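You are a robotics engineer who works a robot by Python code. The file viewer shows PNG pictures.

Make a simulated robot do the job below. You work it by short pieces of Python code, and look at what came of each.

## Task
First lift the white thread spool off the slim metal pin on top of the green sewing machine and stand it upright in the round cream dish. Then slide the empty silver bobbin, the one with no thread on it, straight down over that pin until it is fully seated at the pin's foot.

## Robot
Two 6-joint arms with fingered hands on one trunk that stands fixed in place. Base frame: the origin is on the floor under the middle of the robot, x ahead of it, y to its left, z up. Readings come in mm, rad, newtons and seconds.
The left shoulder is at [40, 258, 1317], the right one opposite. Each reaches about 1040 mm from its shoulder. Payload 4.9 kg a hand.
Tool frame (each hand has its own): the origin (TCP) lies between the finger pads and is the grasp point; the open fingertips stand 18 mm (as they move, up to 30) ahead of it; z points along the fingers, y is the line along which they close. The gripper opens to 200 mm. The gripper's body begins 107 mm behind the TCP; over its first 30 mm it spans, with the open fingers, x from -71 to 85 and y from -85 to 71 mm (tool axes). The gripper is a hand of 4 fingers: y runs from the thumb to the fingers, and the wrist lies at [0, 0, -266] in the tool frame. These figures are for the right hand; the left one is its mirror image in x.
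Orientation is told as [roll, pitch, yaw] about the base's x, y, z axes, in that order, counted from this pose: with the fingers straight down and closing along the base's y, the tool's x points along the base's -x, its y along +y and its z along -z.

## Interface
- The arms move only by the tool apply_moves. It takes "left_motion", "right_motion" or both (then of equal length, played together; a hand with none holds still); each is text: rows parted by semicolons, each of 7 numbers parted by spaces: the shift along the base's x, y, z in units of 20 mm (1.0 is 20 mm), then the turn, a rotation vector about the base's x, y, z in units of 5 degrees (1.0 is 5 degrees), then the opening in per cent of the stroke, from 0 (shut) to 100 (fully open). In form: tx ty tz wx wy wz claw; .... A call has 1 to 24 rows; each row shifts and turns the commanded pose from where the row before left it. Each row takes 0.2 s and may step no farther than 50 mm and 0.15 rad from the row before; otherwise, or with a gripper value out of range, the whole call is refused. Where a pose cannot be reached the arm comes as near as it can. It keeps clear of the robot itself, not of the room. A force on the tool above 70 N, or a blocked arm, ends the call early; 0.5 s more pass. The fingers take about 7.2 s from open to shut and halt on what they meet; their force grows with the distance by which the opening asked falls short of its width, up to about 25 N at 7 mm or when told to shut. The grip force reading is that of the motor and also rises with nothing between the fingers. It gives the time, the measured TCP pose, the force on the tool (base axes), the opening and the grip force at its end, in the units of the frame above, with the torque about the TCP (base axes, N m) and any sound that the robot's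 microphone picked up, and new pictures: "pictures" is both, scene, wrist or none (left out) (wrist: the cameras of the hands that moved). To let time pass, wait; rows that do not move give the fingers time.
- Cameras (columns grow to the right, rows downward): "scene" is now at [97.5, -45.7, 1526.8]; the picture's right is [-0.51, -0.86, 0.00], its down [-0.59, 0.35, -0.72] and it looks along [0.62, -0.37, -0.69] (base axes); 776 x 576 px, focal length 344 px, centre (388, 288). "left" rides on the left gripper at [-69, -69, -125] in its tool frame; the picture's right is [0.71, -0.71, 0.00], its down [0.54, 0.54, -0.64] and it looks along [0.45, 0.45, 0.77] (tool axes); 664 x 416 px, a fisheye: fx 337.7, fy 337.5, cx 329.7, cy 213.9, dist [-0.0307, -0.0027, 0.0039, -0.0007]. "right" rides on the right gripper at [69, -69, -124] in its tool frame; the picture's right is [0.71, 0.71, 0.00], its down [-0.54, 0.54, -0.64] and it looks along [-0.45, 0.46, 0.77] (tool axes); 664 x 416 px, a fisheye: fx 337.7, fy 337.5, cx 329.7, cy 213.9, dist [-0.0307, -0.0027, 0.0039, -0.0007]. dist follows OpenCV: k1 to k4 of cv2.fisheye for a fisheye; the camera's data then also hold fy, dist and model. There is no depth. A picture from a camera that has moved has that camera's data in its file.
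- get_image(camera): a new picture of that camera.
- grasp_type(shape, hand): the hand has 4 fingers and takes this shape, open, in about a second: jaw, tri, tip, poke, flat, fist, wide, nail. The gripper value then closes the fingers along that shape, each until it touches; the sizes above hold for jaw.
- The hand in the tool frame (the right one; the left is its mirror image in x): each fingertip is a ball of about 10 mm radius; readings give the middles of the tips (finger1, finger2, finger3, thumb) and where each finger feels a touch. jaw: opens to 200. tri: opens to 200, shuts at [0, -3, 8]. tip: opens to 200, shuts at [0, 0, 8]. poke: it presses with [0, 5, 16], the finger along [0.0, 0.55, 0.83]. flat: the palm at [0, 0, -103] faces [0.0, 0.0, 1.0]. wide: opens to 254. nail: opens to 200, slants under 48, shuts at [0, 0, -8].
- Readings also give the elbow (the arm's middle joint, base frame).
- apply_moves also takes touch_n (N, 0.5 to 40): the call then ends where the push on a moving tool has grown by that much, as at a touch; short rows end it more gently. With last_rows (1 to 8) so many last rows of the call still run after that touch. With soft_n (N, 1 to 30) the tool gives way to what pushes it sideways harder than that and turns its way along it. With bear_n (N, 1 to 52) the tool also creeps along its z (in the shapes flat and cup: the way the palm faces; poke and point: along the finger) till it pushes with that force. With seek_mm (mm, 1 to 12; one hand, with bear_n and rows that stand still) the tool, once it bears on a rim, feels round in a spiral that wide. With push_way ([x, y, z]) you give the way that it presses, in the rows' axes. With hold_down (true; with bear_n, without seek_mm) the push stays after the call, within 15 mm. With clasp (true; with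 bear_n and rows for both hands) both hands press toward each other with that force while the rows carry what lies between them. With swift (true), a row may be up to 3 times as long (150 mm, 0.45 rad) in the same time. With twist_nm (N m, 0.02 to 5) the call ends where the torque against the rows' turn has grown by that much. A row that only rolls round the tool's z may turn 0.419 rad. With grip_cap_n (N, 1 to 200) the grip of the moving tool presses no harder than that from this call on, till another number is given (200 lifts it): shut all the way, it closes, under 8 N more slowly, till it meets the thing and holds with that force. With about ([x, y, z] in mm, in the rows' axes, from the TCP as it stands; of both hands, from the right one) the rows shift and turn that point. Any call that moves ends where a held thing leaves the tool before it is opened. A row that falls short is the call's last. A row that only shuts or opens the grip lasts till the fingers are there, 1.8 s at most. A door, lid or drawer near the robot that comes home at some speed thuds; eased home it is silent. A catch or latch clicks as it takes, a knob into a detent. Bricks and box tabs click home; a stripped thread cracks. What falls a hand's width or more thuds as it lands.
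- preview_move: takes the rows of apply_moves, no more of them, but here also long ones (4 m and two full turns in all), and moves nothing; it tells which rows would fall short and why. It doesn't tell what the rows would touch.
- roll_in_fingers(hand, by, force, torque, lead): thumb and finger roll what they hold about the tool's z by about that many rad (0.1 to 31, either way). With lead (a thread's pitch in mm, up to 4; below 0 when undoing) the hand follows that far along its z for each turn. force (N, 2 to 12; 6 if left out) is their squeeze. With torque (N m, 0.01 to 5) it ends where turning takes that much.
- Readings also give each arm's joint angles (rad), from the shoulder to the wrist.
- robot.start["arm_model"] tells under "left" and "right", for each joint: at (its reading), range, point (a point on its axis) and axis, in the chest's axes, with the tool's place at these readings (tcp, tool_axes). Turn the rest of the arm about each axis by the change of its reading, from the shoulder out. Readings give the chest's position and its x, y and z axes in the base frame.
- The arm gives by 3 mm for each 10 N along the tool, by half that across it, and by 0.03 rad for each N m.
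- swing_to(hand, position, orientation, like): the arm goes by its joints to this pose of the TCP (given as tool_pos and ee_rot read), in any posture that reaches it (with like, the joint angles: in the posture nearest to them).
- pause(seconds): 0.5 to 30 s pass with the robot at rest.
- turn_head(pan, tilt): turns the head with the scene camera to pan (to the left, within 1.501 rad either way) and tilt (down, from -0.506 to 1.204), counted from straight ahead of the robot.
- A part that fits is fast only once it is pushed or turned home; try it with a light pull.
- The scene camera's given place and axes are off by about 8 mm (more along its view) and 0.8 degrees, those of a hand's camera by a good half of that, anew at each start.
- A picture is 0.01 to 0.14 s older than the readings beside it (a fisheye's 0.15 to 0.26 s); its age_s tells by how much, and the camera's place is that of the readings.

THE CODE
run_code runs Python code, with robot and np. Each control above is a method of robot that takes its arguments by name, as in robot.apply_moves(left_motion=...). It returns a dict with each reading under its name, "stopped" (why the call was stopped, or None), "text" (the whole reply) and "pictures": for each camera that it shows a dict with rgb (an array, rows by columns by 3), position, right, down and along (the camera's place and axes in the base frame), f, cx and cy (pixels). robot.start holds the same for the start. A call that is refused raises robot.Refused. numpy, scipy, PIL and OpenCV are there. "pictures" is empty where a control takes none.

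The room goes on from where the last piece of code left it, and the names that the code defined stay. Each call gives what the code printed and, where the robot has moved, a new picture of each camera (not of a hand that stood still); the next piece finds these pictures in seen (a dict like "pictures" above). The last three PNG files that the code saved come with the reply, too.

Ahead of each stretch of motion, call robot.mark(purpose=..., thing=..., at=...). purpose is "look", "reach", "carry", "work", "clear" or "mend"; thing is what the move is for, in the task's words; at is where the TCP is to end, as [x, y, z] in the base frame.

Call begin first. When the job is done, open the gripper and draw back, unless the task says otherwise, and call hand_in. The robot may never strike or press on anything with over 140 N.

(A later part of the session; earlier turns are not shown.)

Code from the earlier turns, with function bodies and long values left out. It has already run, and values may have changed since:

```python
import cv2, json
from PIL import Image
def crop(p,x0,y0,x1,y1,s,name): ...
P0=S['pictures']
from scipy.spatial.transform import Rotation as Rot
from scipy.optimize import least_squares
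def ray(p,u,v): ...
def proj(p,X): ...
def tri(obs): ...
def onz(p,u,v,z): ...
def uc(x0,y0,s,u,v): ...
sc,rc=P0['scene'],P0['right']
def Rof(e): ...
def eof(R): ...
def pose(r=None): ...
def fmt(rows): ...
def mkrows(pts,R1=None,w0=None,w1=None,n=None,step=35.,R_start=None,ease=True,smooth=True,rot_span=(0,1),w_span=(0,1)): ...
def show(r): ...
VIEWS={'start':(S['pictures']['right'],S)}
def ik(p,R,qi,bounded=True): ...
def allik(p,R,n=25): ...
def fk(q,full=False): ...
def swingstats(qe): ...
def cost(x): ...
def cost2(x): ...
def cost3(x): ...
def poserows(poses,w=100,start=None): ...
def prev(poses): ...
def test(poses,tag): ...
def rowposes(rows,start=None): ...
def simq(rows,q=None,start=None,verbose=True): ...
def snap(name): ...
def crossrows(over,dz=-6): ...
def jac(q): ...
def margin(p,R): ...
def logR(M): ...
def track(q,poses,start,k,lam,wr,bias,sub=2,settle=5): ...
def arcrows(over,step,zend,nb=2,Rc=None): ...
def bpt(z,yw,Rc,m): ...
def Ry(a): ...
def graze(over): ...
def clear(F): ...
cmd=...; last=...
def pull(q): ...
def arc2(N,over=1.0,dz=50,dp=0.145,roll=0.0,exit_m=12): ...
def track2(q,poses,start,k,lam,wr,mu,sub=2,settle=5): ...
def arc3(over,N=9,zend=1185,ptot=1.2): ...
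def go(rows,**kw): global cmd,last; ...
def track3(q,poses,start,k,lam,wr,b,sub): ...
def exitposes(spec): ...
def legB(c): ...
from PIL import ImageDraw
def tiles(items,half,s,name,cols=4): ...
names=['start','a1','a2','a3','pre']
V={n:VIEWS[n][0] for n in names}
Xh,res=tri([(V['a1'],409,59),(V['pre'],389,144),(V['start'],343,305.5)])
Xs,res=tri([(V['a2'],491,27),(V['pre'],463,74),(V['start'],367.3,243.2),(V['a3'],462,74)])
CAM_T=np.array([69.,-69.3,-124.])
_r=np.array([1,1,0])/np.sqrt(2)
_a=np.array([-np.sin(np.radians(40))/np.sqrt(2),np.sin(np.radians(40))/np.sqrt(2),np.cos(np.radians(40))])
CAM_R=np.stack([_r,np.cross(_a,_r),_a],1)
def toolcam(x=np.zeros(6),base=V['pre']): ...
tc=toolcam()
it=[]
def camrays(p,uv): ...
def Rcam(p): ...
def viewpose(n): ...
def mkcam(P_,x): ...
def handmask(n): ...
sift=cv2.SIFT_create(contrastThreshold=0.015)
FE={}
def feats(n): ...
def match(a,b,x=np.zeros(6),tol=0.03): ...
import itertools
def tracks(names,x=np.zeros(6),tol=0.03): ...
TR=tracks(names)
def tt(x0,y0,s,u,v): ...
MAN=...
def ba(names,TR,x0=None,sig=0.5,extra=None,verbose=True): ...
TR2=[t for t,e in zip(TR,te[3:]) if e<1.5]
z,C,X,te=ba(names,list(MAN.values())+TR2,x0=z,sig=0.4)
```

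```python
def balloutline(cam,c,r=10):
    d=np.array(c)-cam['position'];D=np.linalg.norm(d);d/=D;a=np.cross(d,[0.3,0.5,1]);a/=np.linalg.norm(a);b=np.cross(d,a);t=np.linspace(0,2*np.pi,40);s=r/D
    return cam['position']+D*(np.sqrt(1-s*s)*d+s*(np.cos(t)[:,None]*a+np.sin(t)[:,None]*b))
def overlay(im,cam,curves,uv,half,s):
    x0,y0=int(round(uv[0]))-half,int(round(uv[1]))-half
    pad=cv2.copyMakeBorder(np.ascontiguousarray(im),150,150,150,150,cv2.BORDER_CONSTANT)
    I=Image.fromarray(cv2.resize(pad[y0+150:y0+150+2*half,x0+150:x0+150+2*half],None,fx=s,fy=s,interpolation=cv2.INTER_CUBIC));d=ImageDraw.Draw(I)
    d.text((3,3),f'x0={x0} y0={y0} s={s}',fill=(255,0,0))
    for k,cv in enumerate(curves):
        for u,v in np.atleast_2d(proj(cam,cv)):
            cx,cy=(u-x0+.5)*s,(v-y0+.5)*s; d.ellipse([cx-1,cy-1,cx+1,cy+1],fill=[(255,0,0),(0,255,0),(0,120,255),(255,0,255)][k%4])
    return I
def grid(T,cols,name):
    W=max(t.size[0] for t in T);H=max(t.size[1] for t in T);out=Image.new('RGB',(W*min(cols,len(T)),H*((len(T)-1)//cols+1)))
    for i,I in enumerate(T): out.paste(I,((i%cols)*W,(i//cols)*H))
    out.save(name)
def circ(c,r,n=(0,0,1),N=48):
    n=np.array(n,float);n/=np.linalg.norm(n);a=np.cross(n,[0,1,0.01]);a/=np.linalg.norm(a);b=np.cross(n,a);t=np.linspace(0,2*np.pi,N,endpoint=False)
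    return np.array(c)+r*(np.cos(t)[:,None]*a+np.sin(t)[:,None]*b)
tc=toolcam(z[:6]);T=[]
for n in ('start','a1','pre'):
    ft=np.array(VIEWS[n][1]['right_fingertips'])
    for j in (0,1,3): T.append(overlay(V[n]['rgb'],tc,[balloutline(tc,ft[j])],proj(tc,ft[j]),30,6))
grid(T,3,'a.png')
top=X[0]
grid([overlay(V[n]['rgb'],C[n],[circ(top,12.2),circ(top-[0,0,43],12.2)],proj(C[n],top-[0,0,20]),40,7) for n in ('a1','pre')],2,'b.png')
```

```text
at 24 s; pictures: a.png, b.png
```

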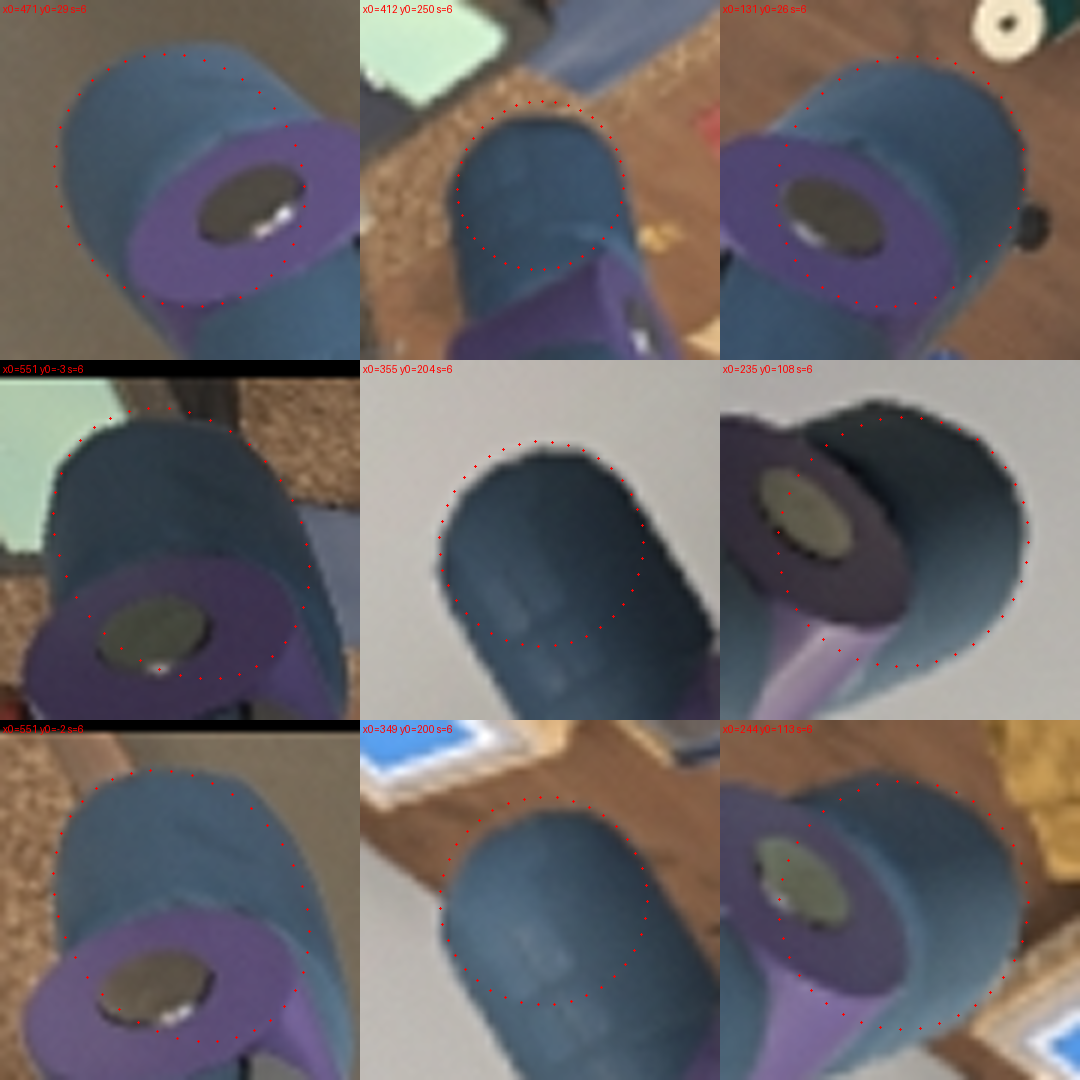

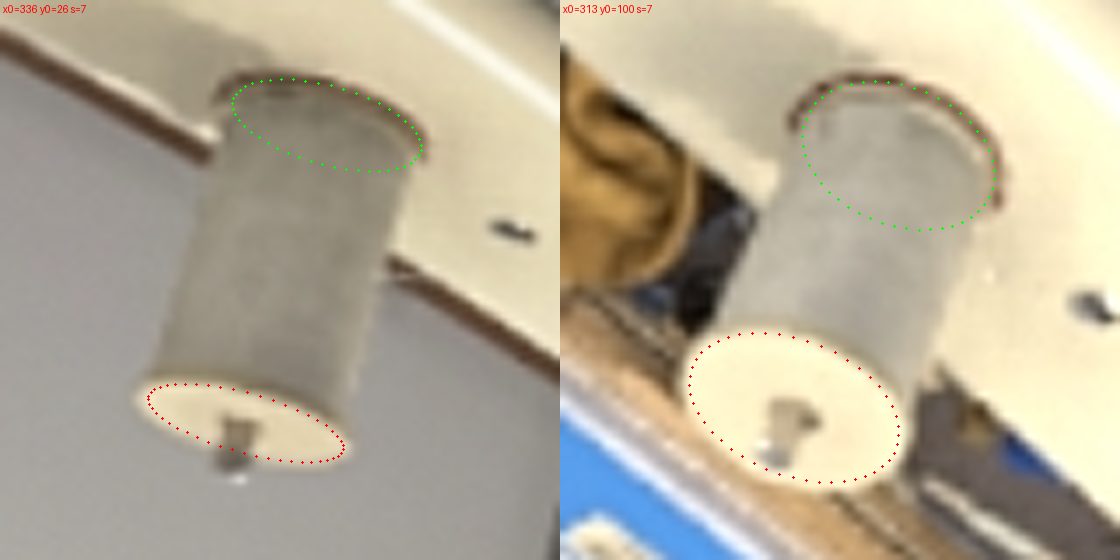

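```python
RG=Rof([0,-np.radians(17),-0.5]); PIN_T=np.array([0,0,8.])
def tcp_for(pinch,R=None): return np.array(pinch,float)-(RG if R is None else R)@PIN_T
g=tcp_for(top-[0,0,12]); print(g)
rows=mkrows([cmd[0],g+[-15,5,60],g+[0,0,30],g],R1=RG,R_start=cmd[1],w0=60,w1=46,n=9)
t=robot.preview_move(right_motion=fmt(rows))['text'];print(t, simq(rows,start=cmd,verbose=False))
if 'fall short' not in t:
    robot.mark(purpose='reach',thing='white thread spool',at=[float(x) for x in g])
    r=go(rows); snap('g1')
    crop(VIEWS['g1'][0],250,110,430,290,6,'a.png')
```

```text
[ 818.76312168 -364.83565994 1125.51864213]
every row is in reach
right fingertips at the last pose, as now bent (base frame): [[693.0, -297.0, 1097.0], [840.0, -333.0, 1119.0], [937.0, -430.0, 1179.0], [803.0, -402.0, 1119.0]] [ 1.16735646  0.11076473  0.          0.94480207  0.78676084 -2.33024453
 -0.33522156]
stopped None
  clock 26.0
  right_tool_pos [819.0, -365.6, 1128.7]
  right_ee_rot [0.002, -0.297, -0.501]
  right_contact_force [0.0, -0.4, 0.0]
  right_torque [-0.04, 0.03, -0.02]
  right_width 45.4
  right_grasp_force 0.1
  right_fingertips [[145.9, -0.1, -13.1], [0.6, 33.1, 7.2], [-145.2, 0.2, -11.8], [0.1, -33.5, 7.6]]
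  right_joint angles [1.176, 0.112, 0.0, 0.935, 0.785, -2.328, -0.337]
  right joints allow a turn about the tool's z of [3.316, -2.618]
  cmd [ 818.8 -364.8 1125.5] [ 0.    -0.297 -0.5  ]
at 26 s; pictures: scene, right, a.png
```

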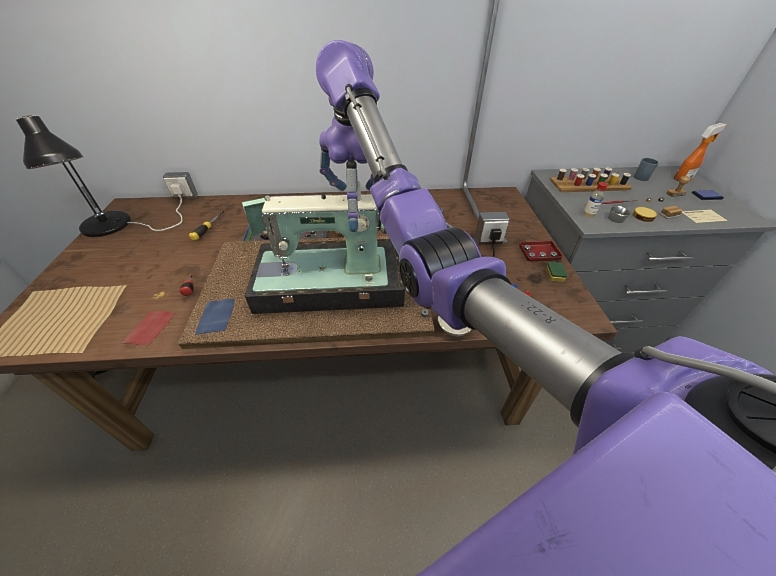

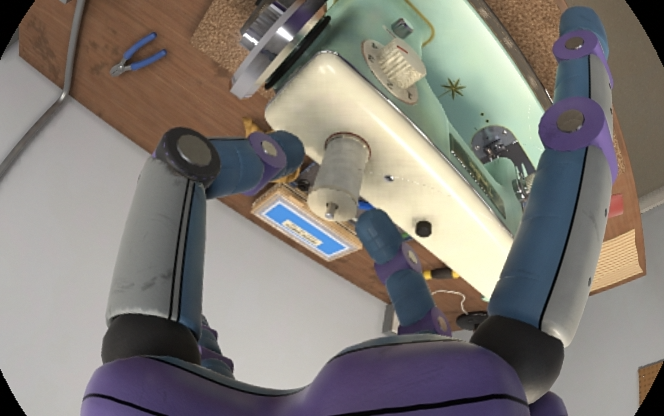

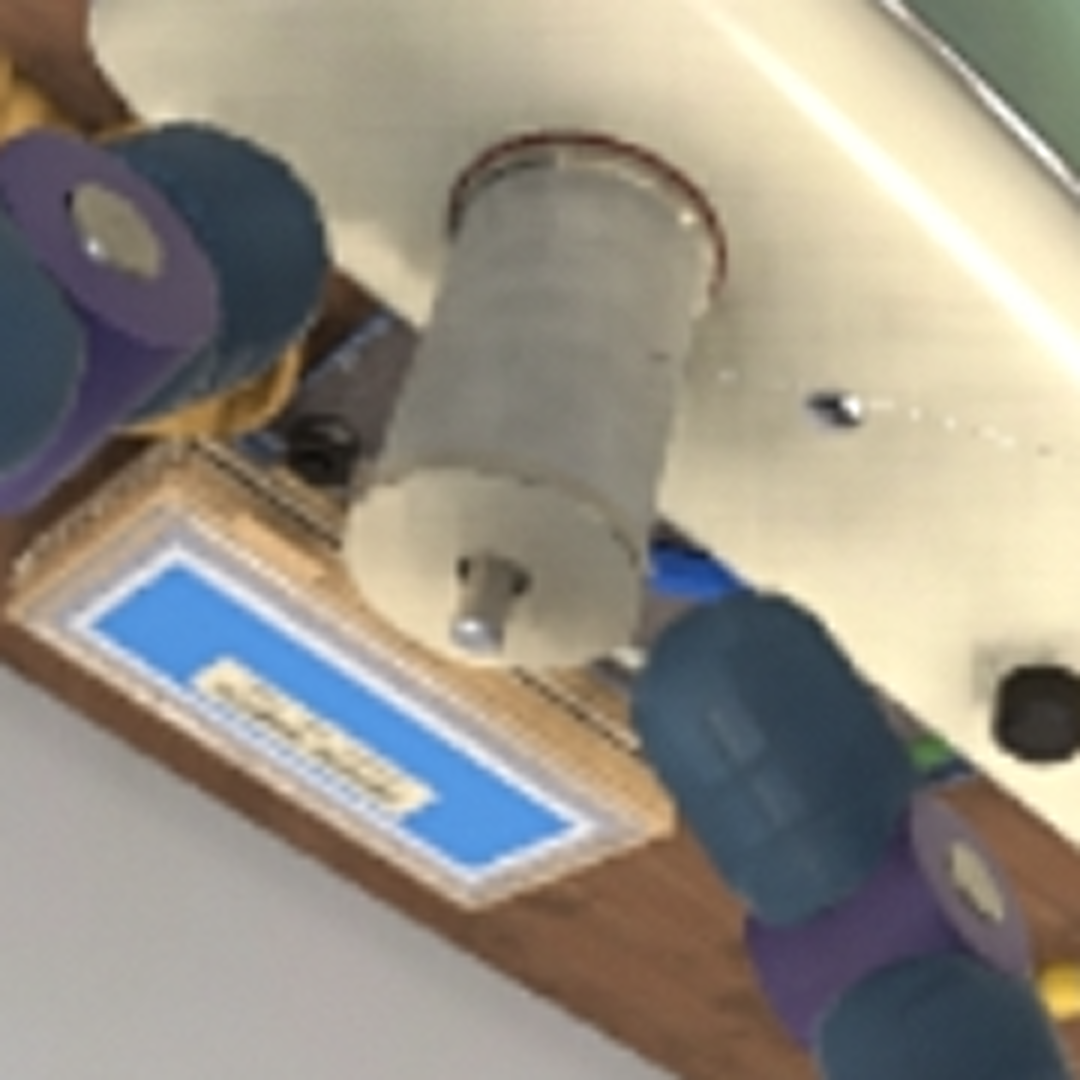

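```python
def handmask(n):
    m=np.full((416,664),255,np.uint8)
    polys=[[(70,416),(75,330),(170,325),(185,300),(230,300),(250,370),(330,335),(470,310),(570,310),(600,416)]]
    if n=='start': polys+=[[(70,340),(75,110),(130,30),(190,30),(170,150),(200,340)],[(470,340),(500,130),(475,30),(540,30),(595,140),(590,340)],[(195,340),(200,262),(240,262),(245,380)],[(422,350),(422,262),(465,262),(475,350)]]
    else:
        e=(60-VIEWS[n][1]['right_width'])*0.8
        polys+=[[(95,340),(110,150),(160,110),(290+e,108),(302+e,165+max(e,0)),(205,205+max(e,0)),(210,340)],[(475,330),(535,120),(530,0),(615,0),(628,180),(585,340)],[(395,345),(355-e,225-e),(390,205-e),(440,260),(465,345)]]
    if n in HELD: polys+=[[(295,120),(380,120),(380,235),(295,235)]]
    for q in polys: cv2.fillPoly(m,[np.array(q,np.int32)],0)
    return m
HELD=set()
names=['start','a1','a2','a3','pre','g1']
MAN['top'].append(('g1',*tt(250,110,6,494,568)));MAN['hole'].append(('g1',*tt(250,110,6,838,408)))
def runba(names,z,man,tol=0.012):
    TR=tracks(names,z[:6],tol);print();m=len(man)
    z,C,X,te=ba(names,list(man.values())+TR,x0=z,sig=1.0,verbose=False)
    TR2=[t for t,e in zip(TR,te[m:]) if e<1.2]
    z,C,X,te=ba(names,list(man.values())+TR2,x0=z,sig=0.4)
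    for k,a,b in zip(man,X,te): print(k,a.round(1),b.round(2))
    return z,C,dict(zip(man,X)),(TR2,X[m:],te[m:])
z,C,XM,CL=runba(names,z,MAN)
def toolpose(n,z,names):
    i=names.index(n);P_=viewpose(n);return P_[0]+z[6+6*i:9+6*i],Rot.from_rotvec(z[9+6*i:12+6*i]).as_matrix()@P_[1]
pg,Rg=toolpose('g1',z,names);top=XM['top'];pinch=pg+Rg@[0.3,0,7.5]
print('tool',pg.round(1),'pinch',pinch.round(1),'top-pinch',(top-pinch).round(1))
tc=toolcam(z[:6]);ft=np.array(last['right_fingertips'])
grid([overlay(VIEWS['g1'][0]['rgb'],C['g1'],[circ(top,13.3),circ(top-[0,0,42],13.3),balloutline(C['g1'],pg+Rg@ft[1]),balloutline(C['g1'],pg+Rg@ft[3])],(335,190),80,6)],1,'a.png')
```

```text
start a1 29; start a2 31; start a3 111; start pre 78; start g1 63; a1 a2 280; a1 a3 187; a1 pre 62; a1 g1 24; a2 a3 296; a2 pre 78; a2 g1 28; a3 pre 120; a3 g1 49; pre g1 332; 
cam [  4.51  -3.43 -11.75] [ 0.21 -0.25  0.12] sd [1.53 2.34 0.98 0.12 0.07 0.09] med 0.15 inl 763 799
[[ 0.3  0.7  0.4  1.5  0.5  1.3]
 [-0.5  0.2 -0.5  0.7  1.9 -0.3]
 [-0.3  0.   0.1 -0.   0.2  0.4]
 [ 0.1 -0.2 -0.7  1.4 -0.1  0.6]
 [ 0.3  0.2  0.6  0.3  1.5 -0.7]
 [ 0.1 -0.9  0.1 -3.5 -3.9 -0.5]]
top [ 821.  -364.6 1129.5] 0.33
hole [ 831.7 -333.7 1086. ] 0.47
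star [ 857.9 -257.5  869.7] 0.33
tool [ 819.3 -366.5 1128.2] pinch [ 821.  -367.4 1121. ] top-pinch [0.  2.8 8.5]
at 26 s; pictures: a.png
```

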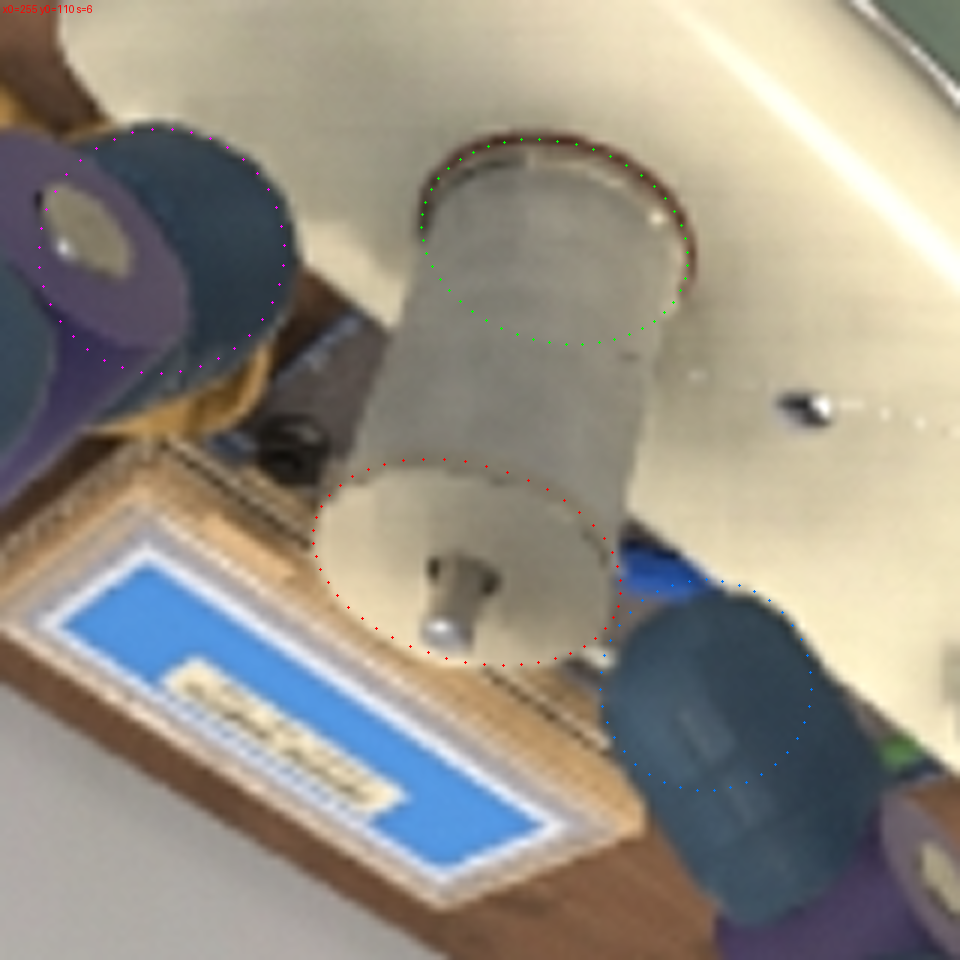

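```python
zprev=np.r_[4.08,-4.16,-10.28,np.radians([0.08,-0.27,0])]
FT=[]
offs={('start',0):(1.2,-1),('start',1):(0,1.2),('start',3):(.3,.3),('a1',0):(.3,.5),('a1',1):(.3,.3),('a1',3):(0,-.8),('pre',0):(1,-.7),('pre',1):(.2,1),('pre',3):(.7,0)}
for (n,j),o in offs.items():
    f_=np.array(VIEWS[n][1]['right_fingertips'][j]);FT.append((f_,proj(toolcam(zprev),f_)+o))
for j,o in ((3,(2.2,.3)),(1,(.8,1.8))):
    f_=np.array(VIEWS['g1'][1]['right_fingertips'][j]);FT.append((f_,proj(toolcam(z[:6]),f_)+o))
FTX=np.array([f[0] for f in FT]);FTU=np.array([f[1] for f in FT])
def ftres(z): return ((proj(toolcam(z[:6]),FTX)-FTU)/1.5).ravel()
def runba(names,z,man,tol=0.012):
    TR=tracks(names,z[:6],tol);print();m=len(man)
    z,C,X,te=ba(names,list(man.values())+TR,x0=z,sig=1.0,verbose=False,extra=ftres)
    TR2=[t for t,e in zip(TR,te[m:]) if e<1.2]
    z,C,X,te=ba(names,list(man.values())+TR2,x0=z,sig=0.4,extra=ftres)
    for k,a,b in zip(man,X,te): print(k,a.round(1),b.round(2))
    return z,C,dict(zip(man,X)),(TR2,X[m:],te[m:])
z,C,XM,CL=runba(names,z,MAN)
pg,Rg=toolpose('g1',z,names);top=XM['top'];pinch=pg+Rg@[0.3,0,7.5]
d=top-pinch-[0,0,12];print('correction',d.round(1))
if np.linalg.norm(d)<7:
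    robot.mark(purpose='reach',thing='white thread spool',at=[float(x) for x in cmd[0]+d])
    r=go([[*(d/20),0,0,0,19],[0,0,0,0,0,0,0],[0,0,0,0,0,0,0]],grip_cap_n=8)
    snap('g2'); crop(VIEWS['g2'][0],250,110,430,290,6,'a.png')
```

```text
start a1 28; start a2 32; start a3 109; start pre 80; start g1 64; a1 a2 280; a1 a3 190; a1 pre 60; a1 g1 30; a2 a3 294; a2 pre 77; a2 g1 26; a3 pre 121; a3 g1 50; pre g1 328; 
cam [  3.89  -4.14 -10.39] [ 0.14 -0.3   0.03] sd [0.39 0.35 0.45 0.1  0.07 0.08] med 0.15 inl 768 802
[[ 0.8  0.3  0.7  1.9  0.8  1.3]
 [-1.   0.2 -0.8  0.4  1.6  0. ]
 [-0.6  0.1 -0.  -0.1  0.1  0.6]
 [ 0.2 -0.1 -0.9  1.5 -0.   0.7]
 [ 0.3  0.3  0.6  0.3  1.3 -1.3]
 [ 0.3 -0.9  0.4 -3.6 -4.  -0.9]]
top [ 821.5 -365.9 1129.3] 0.39
hole [ 832.2 -335.1 1085.9] 0.46
star [ 858.8 -259.3  869.8] 0.32
correction [ 0.3  1.5 -4.1]
stopped None
  clock 28.0
  right_tool_pos [819.9, -363.8, 1122.7]
  right_ee_rot [0.0, -0.293, -0.502]
  right_contact_force [-0.7, 0.0, -0.2]
  right_torque [0.0, -0.01, 0.0]
  right_width 21.4
  right_grasp_force 7.6
  right_fingertips [[130.4, -0.3, -0.9], [0.3, 20.2, 8.8], [-129.1, 0.3, -0.4], [0.4, -18.6, 7.9]]
  right_joint angles [1.168, 0.108, 0.0, 0.939, 0.78, -2.321, -0.339]
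  left_mean force [0.07, 0.12, 0.06]
  right_mean force [-0.2, 0.02, 0.03]
  right_touch [None, [1.4, 12.6, 6.4], None, [-0.2, -12.4, 8.7]]
  right joints allow a turn about the tool's z of [3.316, -2.618]
  cmd [ 819.  -363.3 1121.5] [ 0.    -0.297 -0.5  ]
at 28 s; pictures: scene, right, a.png
```

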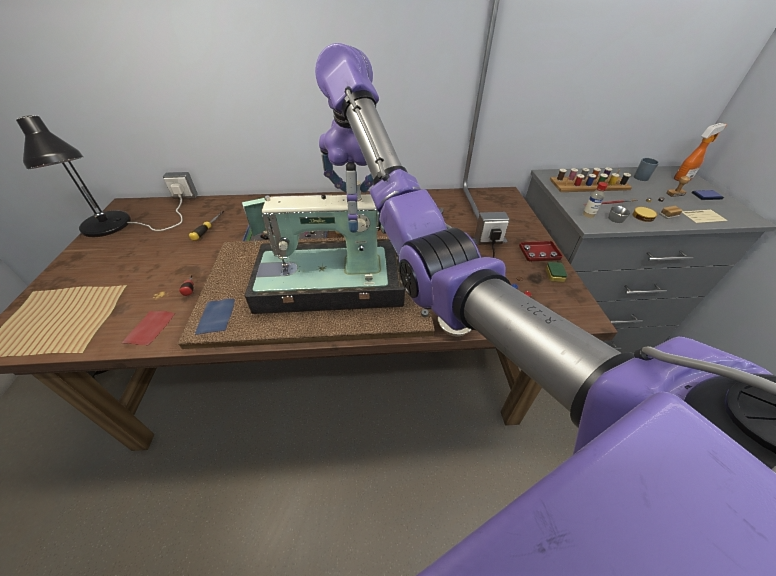

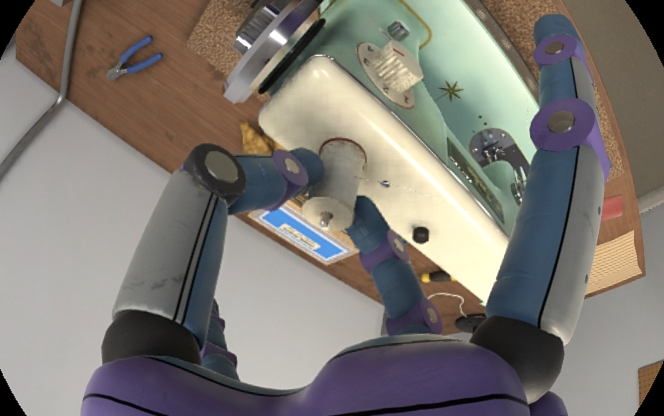

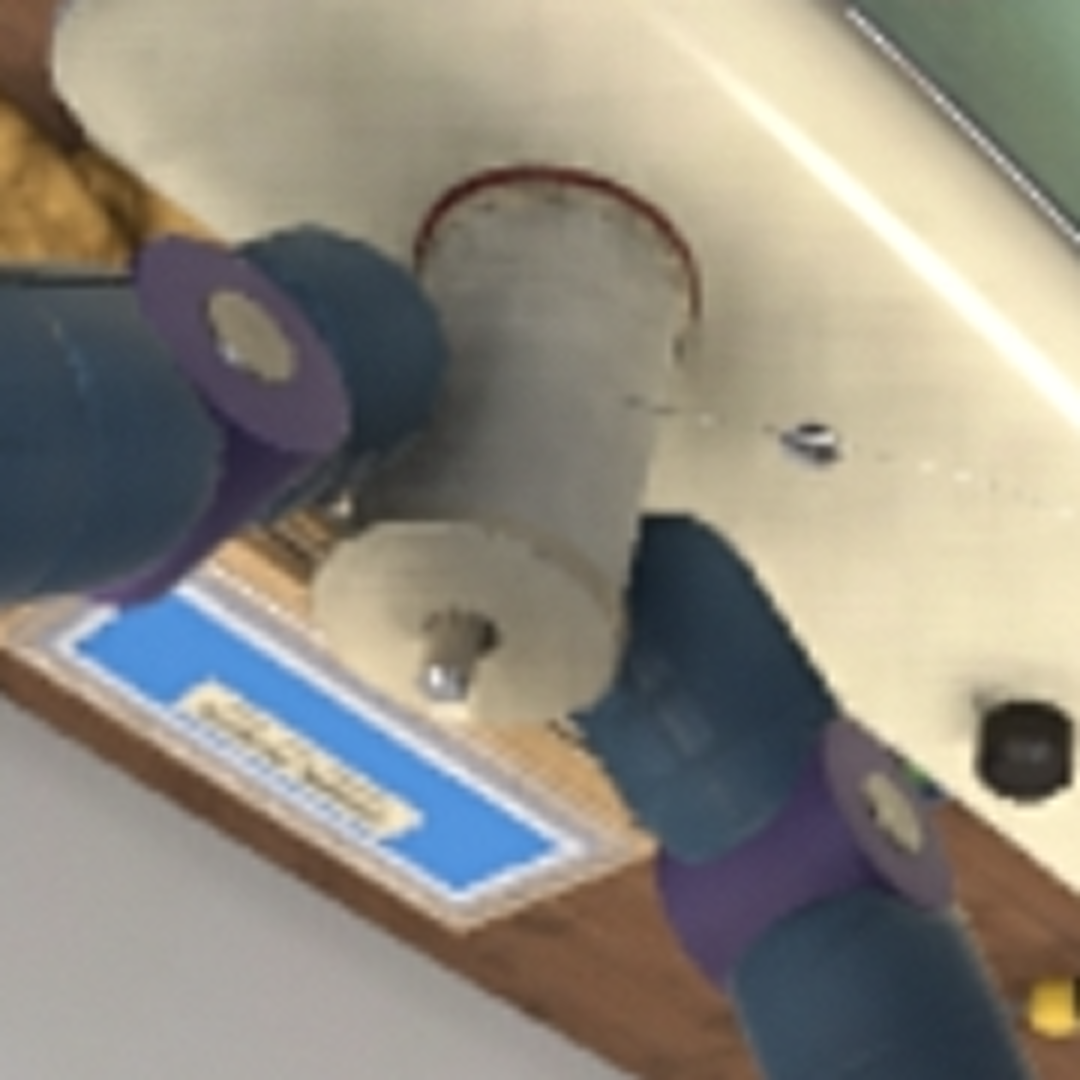

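```python
def avgimg(cam='right',n=8):
    return np.mean([robot.get_image(camera=cam)['pictures'][cam]['rgb'].astype(float) for i in range(n)],0)
im=avgimg(); print(np.abs(im-VIEWS['g2'][0]['rgb']).mean())
T=[]
for I in (im,VIEWS['g1'][0]['rgb'].astype(float),VIEWS['pre'][0]['rgb'].astype(float)):
    g_=I.mean(2);hp=np.clip(128+8*(g_-cv2.medianBlur(g_.astype(np.float32),5)),0,255).astype(np.uint8)
    T.append(Image.fromarray(cv2.resize(hp[110:230,200:560],None,fx=3,fy=3,interpolation=cv2.INTER_CUBIC)).convert('RGB'))
grid(T,1,'a.png')
# scene camera fit
known=[(XM['top'],uc(230,165,6,752,108)),(XM['hole'],uc(230,165,6,682,209)),(XM['star'],uc(230,165,6,553,618))]
pairs={'bobbin':(uc(405,295,14,280,238),uc(240,60,10,668,668)),'dish':(uc(405,295,14,716,356),uc(240,60,10,433,331)),'green':(uc(400,200,6,888,675),tt(131,26,6,1008-720,24)),'button':(uc(400,200,6,687,518),(168.5,89)),'matcorner':(uc(405,295,14,416,500),uc(240,60,10,762,400))}
def scam(x):
    Rm=Rcam(sc)@Rot.from_rotvec(x[3:]).as_matrix();d=dict(sc);d.update(position=sc['position']+Rcam(sc)@x[:3],right=Rm[:,0],down=Rm[:,1],along=Rm[:,2]);return d
def f(x):
    c=scam(x);e=[(proj(c,X)-u)/.3 for X,u in known]
    for a,b in pairs.values():
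        (o1,d1),(o2,d2)=ray(c,*a),ray(C['start'],*b);n=np.cross(d1,d2);e.append([(o1-o2)@n/np.linalg.norm(n)/1.2])
    return np.r_[np.concatenate(e),x[:3]/[5,5,12],x[3:]/.01]
r_=least_squares(f,np.zeros(6),x_scale=[1,1,1,.003,.003,.003]);SC=scam(r_.x);print(r_.x.round(4),r_.fun.round(1))
for k,(a,b) in pairs.items(): print(k,tri([(SC,*a),(C['start'],*b)]))
```

```text
1.190643734794949
[-0.4497 -0.169  -2.1726 -0.0044 -0.0076 -0.0184] [ 0.3 -0.5 -0.2 -0.   0.3  0.9  0.1 -0.   0.3 -0.6 -0.4 -0.1 -0.  -0.2
 -0.4 -0.8 -1.8]
bobbin (array([ 615.4, -464.9,  803.3]), [0.1, 0.1])
dish (array([ 552. , -528.3,  795.3]), [0.0, 0.0])
green (array([ 440.2, -765.6,  808.4]), [0.2, 0.2])
button (array([ 591.2, -797.4,  770.9]), [0.4, 0.4])
matcorner (array([ 555.5, -458. ,  788.4]), [0.2, 0.2])
at 28 s; pictures: a.png
```

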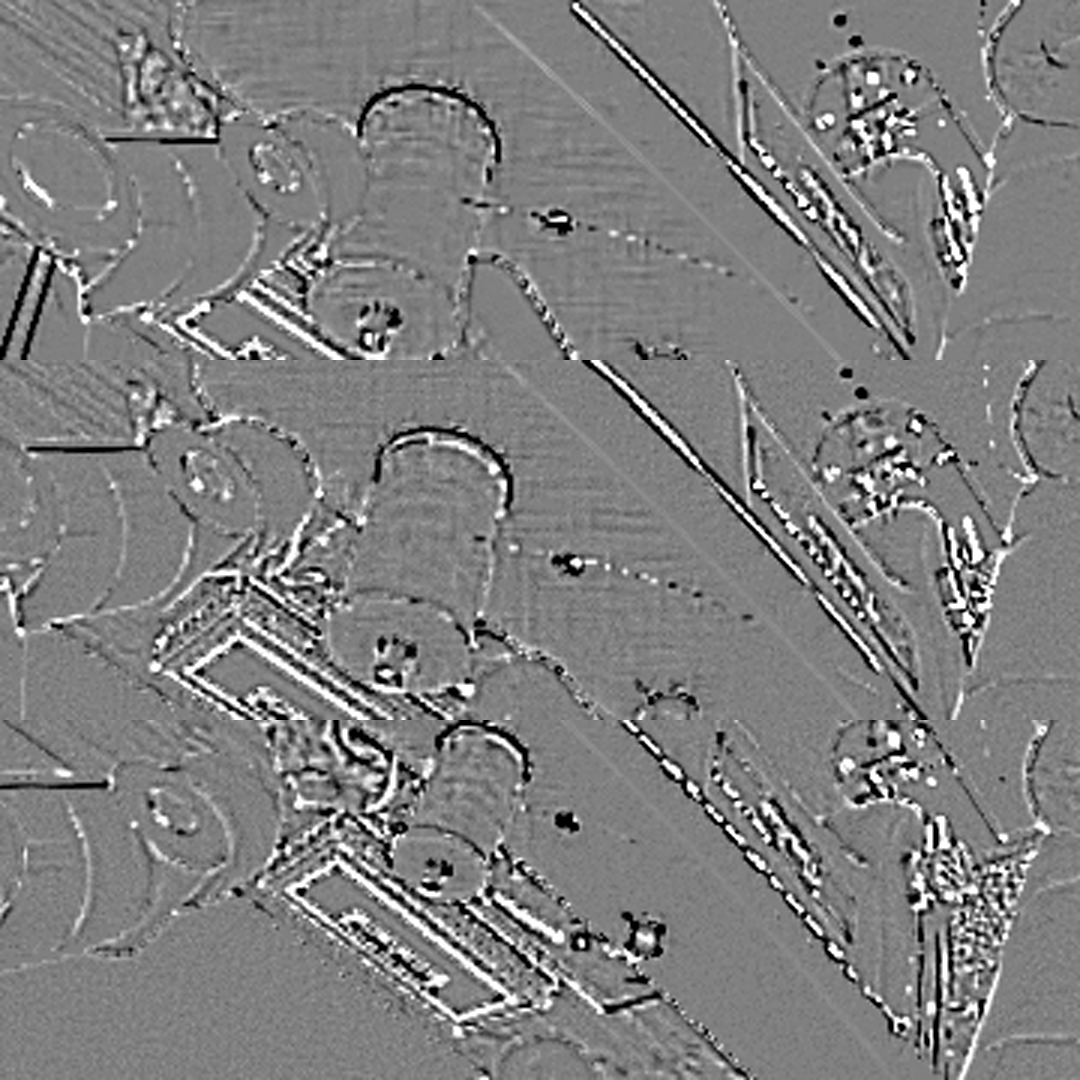

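```python
robot.mark(purpose='carry',thing='white thread spool',at=[550,-527,810])
rows=mkrows([cmd[0],cmd[0]+[0,0,64]],R_start=cmd[1],w1=0,n=8)
t=robot.preview_move(right_motion=fmt(rows))['text'];print(t)
if 'fall short' not in t:
    r=go(rows); snap('l1'); HELD|={'g2','l1'}; crop(VIEWS['l1'][0],260,70,430,250,6,'a.png')
```

```text
every row is in reach
right fingertips at the last pose, as now bent (base frame): [[711.0, -305.0, 1149.0], [832.0, -348.0, 1179.0], [928.0, -423.0, 1225.0], [813.0, -382.0, 1179.0]]
stopped None
  clock 30.0
  right_tool_pos [819.6, -365.1, 1186.4]
  right_ee_rot [0.0, -0.293, -0.502]
  right_contact_force [-0.8, -0.6, 0.2]
  right_torque [-0.04, -0.01, -0.02]
  right_width 21.4
  right_grasp_force 8.4
  right_fingertips [[114.5, -0.3, 7.3], [0.3, 20.2, 8.8], [-115.6, 0.1, 5.9], [0.4, -18.6, 7.9]]
  right_joint angles [1.286, 0.106, 0.0, 0.883, 0.846, -2.433, -0.274]
  right_touch [None, [0.9, 11.2, 6.9], None, [-0.1, -12.2, 7.9]]
  right joints allow a turn about the tool's z of [3.142, -2.618]
  cmd [ 819.  -363.3 1185.5] [ 0.    -0.297 -0.5  ]
at 30 s; pictures: scene, right, a.png
```

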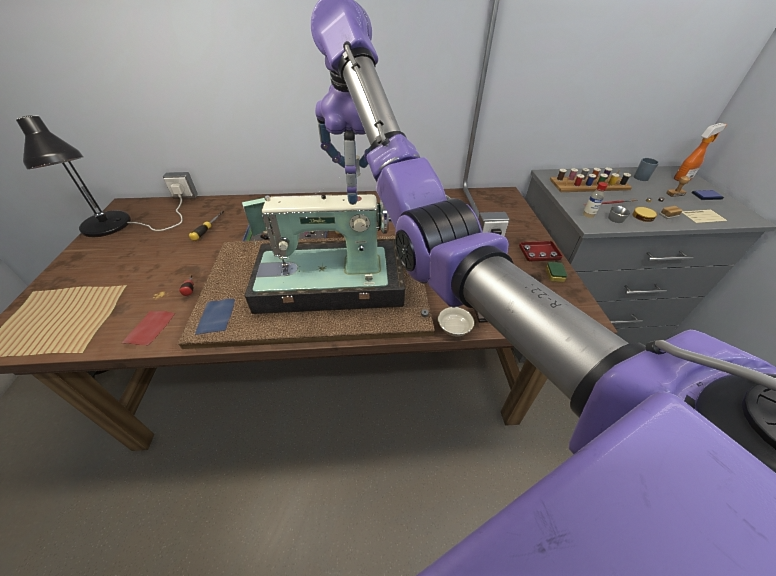

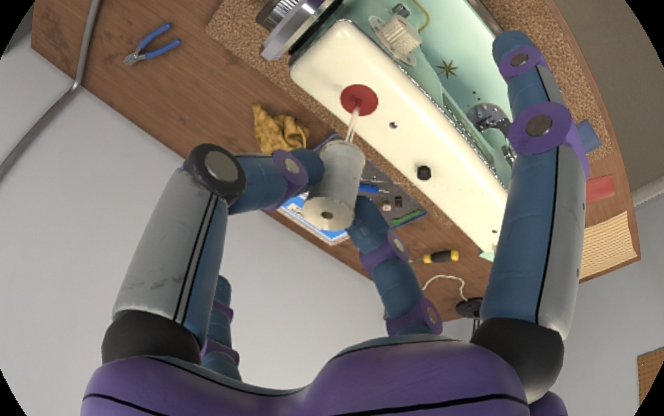

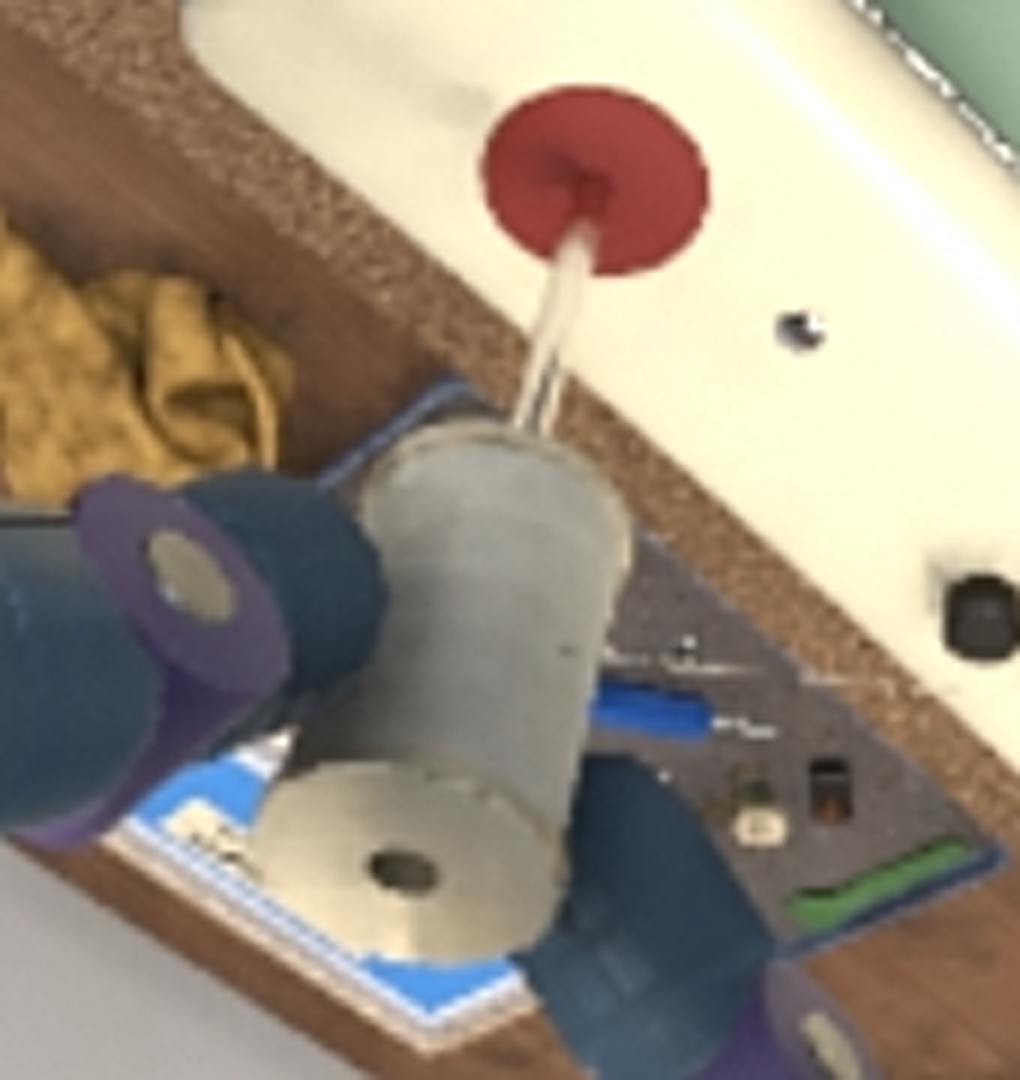

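```python
S0=P0['scene']['rgb']
e1,e2=onz(SC,200,356,769),onz(SC,600,334.5,769);print('table edge',e1,e2)
ed=(e1-e2)[:2];ed/=np.linalg.norm(ed);nf=np.array([ed[1],-ed[0]]);print(nf,np.arctan2(nf[1],nf[0]))
for nm,X_ in (('bobbin',[615.4,-464.9]),('dish',[552,-528.3]),('matcorner',[555.5,-458]),('pin',top[:2])): print(nm,(np.array(X_)-e1[:2])@nf)
Xc=CL[1][(CL[2]<0.6)&np.array([len(t)>2 for t in CL[0]])]
uv=np.c_[(Xc[:,:2]-top[:2])@nf,(Xc[:,:2]-top[:2])@ed,Xc[:,2]]
print(uv[(uv[:,2]>850)&(uv[:,1]<20)&(np.abs(uv[:,0])<200)].round(0))
print('box corner',onz(SC,404.5,288.5,868))
def mclear(X):
    X=np.atleast_2d(X);u=np.c_[(X[:,:2]-top[:2])@nf,(X[:,:2]-top[:2])@ed,X[:,2]];o=[]
    for lo,hi in (([-85,-115,860],[35,330,1102]),([-3,-3,1080],[3,3,1139]),([-135,-150,780],[110,360,875])):
        o.append(np.linalg.norm(np.maximum(np.maximum(np.array(lo)-u,u-hi),0),axis=1).min())
    return np.round(o)
def check(rows,pts):
    q=np.array(last['right_joint angles'])
    for a,B in rowposes(rows,start=cmd):
        q,e=ik(a,B,q);print(a.round(0),q.round(2),round(e,1),mclear(a+np.array(pts)@B.T),round(margin(a,B)))
tgt=tcp_for([552,-528.3,875])
rows=mkrows([cmd[0],[755,-440,1205],[640,-560,1130],tgt+[0,0,120],tgt],R_start=cmd[1],w1=0,n=16)
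check(rows,[[114,0,17],[-114,0,17],[0,-35,8],list(RG.T@[0,0,-37])])
print(robot.preview_move(right_motion=fmt(rows))['text'])
```

```text
table edge [796.6 119.9 769. ] [ 327.2 -867.7  769. ]
[ 0.90317469 -0.42927319] -0.4436878939771205
bobbin 87.38370638081213
dish 57.338350936756164
matcorner 30.32155716669006
pin 231.00049973882653
[[ -37.  -28. 1029.]
 [ -39.  -29. 1039.]
 [ -37.   -5.  960.]
 [  -4.  -15. 1128.]
 [  -1.   16. 1129.]
 [ -38.   13. 1047.]]
box corner [ 667.8 -427.   868. ]
[ 811. -372. 1187.] [ 1.26  0.12  0.    0.93  0.89 -2.48 -0.25] 0.0 [ 44.  14. 263.] 470
[ 799. -387. 1188.] [ 1.23  0.15  0.    1.01  0.97 -2.56 -0.2 ] 0.0 [ 48.  30. 264.] 456
[ 781. -406. 1186.] [ 1.18  0.19  0.    1.09  1.09 -2.66 -0.14] 0.0 [ 47.  54. 262.] 436
[ 759. -428. 1180.] [ 1.12  0.25  0.    1.2   1.24 -2.78 -0.05] 0.0 [ 41.  85. 256.] 414
[ 734. -451. 1169.] [ 1.04  0.31  0.    1.3   1.39 -2.86  0.04] 3.3 [ 30. 118. 245.] 354
[ 706. -473. 1152.] [ 0.94  0.4   0.    1.41  1.49 -2.86  0.06] 9.3 [ 34. 154. 229.] 291
[ 678. -493. 1129.] [ 0.83  0.49  0.    1.52  1.62 -2.86  0.1 ] 8.1 [ 62. 184. 211.] 231
[ 649. -509. 1102.] [ 0.72  0.58  0.    1.61  1.71 -2.85  0.14] 0.0 [ 89. 207. 194.] 178
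[ 623. -520. 1071.] [ 0.59  0.68  0.    1.69  1.66 -2.65  0.04] 0.0 [113. 228. 175.] 133
[ 599. -526. 1037.] [ 0.45  0.77  0.    1.76  1.61 -2.46 -0.05] 0.0 [132. 246. 155.] 100
[ 580. -529. 1003.] [ 0.33  0.84  0.    1.8   1.55 -2.28 -0.12] 0.0 [143. 263. 137.] 79
[ 566. -530.  970.] [ 0.22  0.88  0.    1.83  1.49 -2.13 -0.17] 0.0 [149. 280. 125.] 68
[ 557. -529.  940.] [ 0.15  0.89  0.    1.84  1.43 -2.03 -0.22] 0.0 [152. 296. 119.] 67
[ 552. -528.  914.] [ 0.1   0.87  0.    1.83  1.36 -1.96 -0.25] 0.0 [153. 309. 118.] 70
[ 550. -527.  895.] [ 0.08  0.85  0.    1.81  1.31 -1.92 -0.29] 0.0 [154. 320. 119.] 76
[ 550. -527.  883.] [ 0.07  0.83  0.    1.8   1.28 -1.9  -0.31] 0.0 [154. 326. 119.] 82
right hand would fall short: row 6, 7 (row 6: joint 5 at its end (1 is at the shoulder); short by 40.0 mm and 0.0 rad; another posture of the arm reaches the last pose)
right fingertips at the last pose, as now bent (base frame): [[456.0, -476.0, 843.0], [563.0, -512.0, 876.0], [650.0, -582.0, 912.0], [544.0, -546.0, 876.0]]
at 30 s; pictures: scene
```

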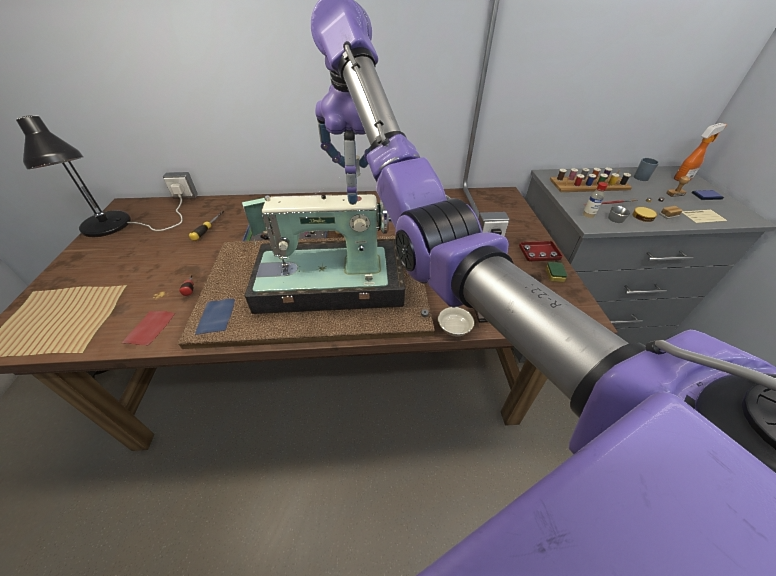

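```python
rows=mkrows([cmd[0],[785,-500,1200],[680,-590,1070],tgt+[5,0,100],tgt],R_start=cmd[1],w1=0,n=17)
check(rows,[[114,0,17],[-114,0,17],[0,-35,8],list(RG.T@[0,0,-37])])
t=robot.preview_move(right_motion=fmt(rows))['text'];print(t,max(np.linalg.norm(r_[:3])*20 for r_ in rows))
if 'fall short' not in t:
    robot.mark(purpose='carry',thing='white thread spool',at=[550,-527,810])
    r=go(rows); snap('d1'); HELD.add('d1'); crop(VIEWS['d1'][0],250,50,500,250,5,'a.png')
```

```text
[ 816. -374. 1186.] [ 1.27  0.12  0.    0.9   0.86 -2.44 -0.28] 0.0 [ 40.  12. 262.] 469
[ 811. -391. 1186.] [ 1.26  0.15  0.    0.92  0.89 -2.46 -0.28] 0.0 [ 39.  27. 262.] 452
[ 802. -413. 1184.] [ 1.24  0.19  0.    0.96  0.94 -2.49 -0.28] 0.0 [ 36.  49. 259.] 429
[ 789. -439. 1177.] [ 1.2   0.24  0.    1.02  1.01 -2.53 -0.28] 0.0 [ 30.  77. 252.] 404
[ 772. -465. 1165.] [ 1.14  0.29  0.    1.1   1.09 -2.56 -0.26] 0.0 [ 25. 107. 240.] 378
[ 751. -489. 1147.] [ 1.06  0.36  0.    1.18  1.18 -2.6  -0.23] 0.0 [ 27. 138. 223.] 354
[ 726. -509. 1125.] [ 0.96  0.43  0.    1.28  1.28 -2.62 -0.2 ] 0.0 [ 55. 168. 201.] 303
[ 700. -525. 1100.] [ 0.85  0.5   0.    1.39  1.37 -2.6  -0.18] 0.0 [ 81. 197. 180.] 249
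[ 672. -535. 1072.] [ 0.73  0.58  0.    1.49  1.43 -2.55 -0.17] 0.0 [102. 225. 163.] 199
[ 644. -540. 1044.] [ 0.6   0.65  0.    1.58  1.47 -2.47 -0.17] 0.0 [118. 239. 152.] 157
[ 619. -541. 1015.] [ 0.47  0.73  0.    1.66  1.48 -2.36 -0.19] 0.0 [132. 253. 140.] 123
[ 596. -539.  986.] [ 0.35  0.79  0.    1.73  1.47 -2.24 -0.2 ] 0.0 [145. 268. 127.] 98
[ 577. -536.  959.] [ 0.25  0.84  0.    1.78  1.44 -2.12 -0.22] 0.0 [150. 283. 119.] 83
[ 563. -532.  934.] [ 0.17  0.86  0.    1.81  1.4  -2.03 -0.24] 0.0 [152. 297. 116.] 75
[ 555. -529.  911.] [ 0.11  0.86  0.    1.82  1.35 -1.96 -0.26] 0.0 [153. 310. 117.] 74
[ 551. -527.  894.] [ 0.08  0.85  0.    1.81  1.31 -1.92 -0.29] 0.0 [153. 320. 119.] 78
[ 550. -527.  883.] [ 0.07  0.83  0.    1.8   1.28 -1.9  -0.31] 0.0 [154. 326. 119.] 82
every row is in reach
right fingertips at the last pose, as now bent (base frame): [[456.0, -476.0, 843.0], [562.0, -512.0, 876.0], [650.0, -582.0, 912.0], [544.0, -546.0, 876.0]] 40.58213699580399
stopped None
  clock 33.9
  right_tool_pos [550.6, -530.0, 883.0]
  right_ee_rot [0.0, -0.293, -0.502]
  right_contact_force [-0.6, 0.7, -0.1]
  right_torque [-0.01, -0.02, 0.0]
  right_width 22.4
  right_grasp_force 8.0
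  right_fingertips [[114.5, -0.3, 7.3], [-1.1, 20.0, 7.4], [-115.6, 0.1, 5.9], [0.4, -18.6, 7.9]]
  right_joint angles [0.077, 0.833, 0.0, 1.796, 1.288, -1.901, -0.309]
  right_touch [None, [0.6, 12.0, 7.3], None, [-0.2, -12.4, 7.1]]
  right joints allow a turn about the tool's z of [3.316, -2.618]
  cmd [ 549.9 -527.2  882.7] [ 0.    -0.297 -0.5  ]
at 34 s; pictures: scene, right, a.png
```

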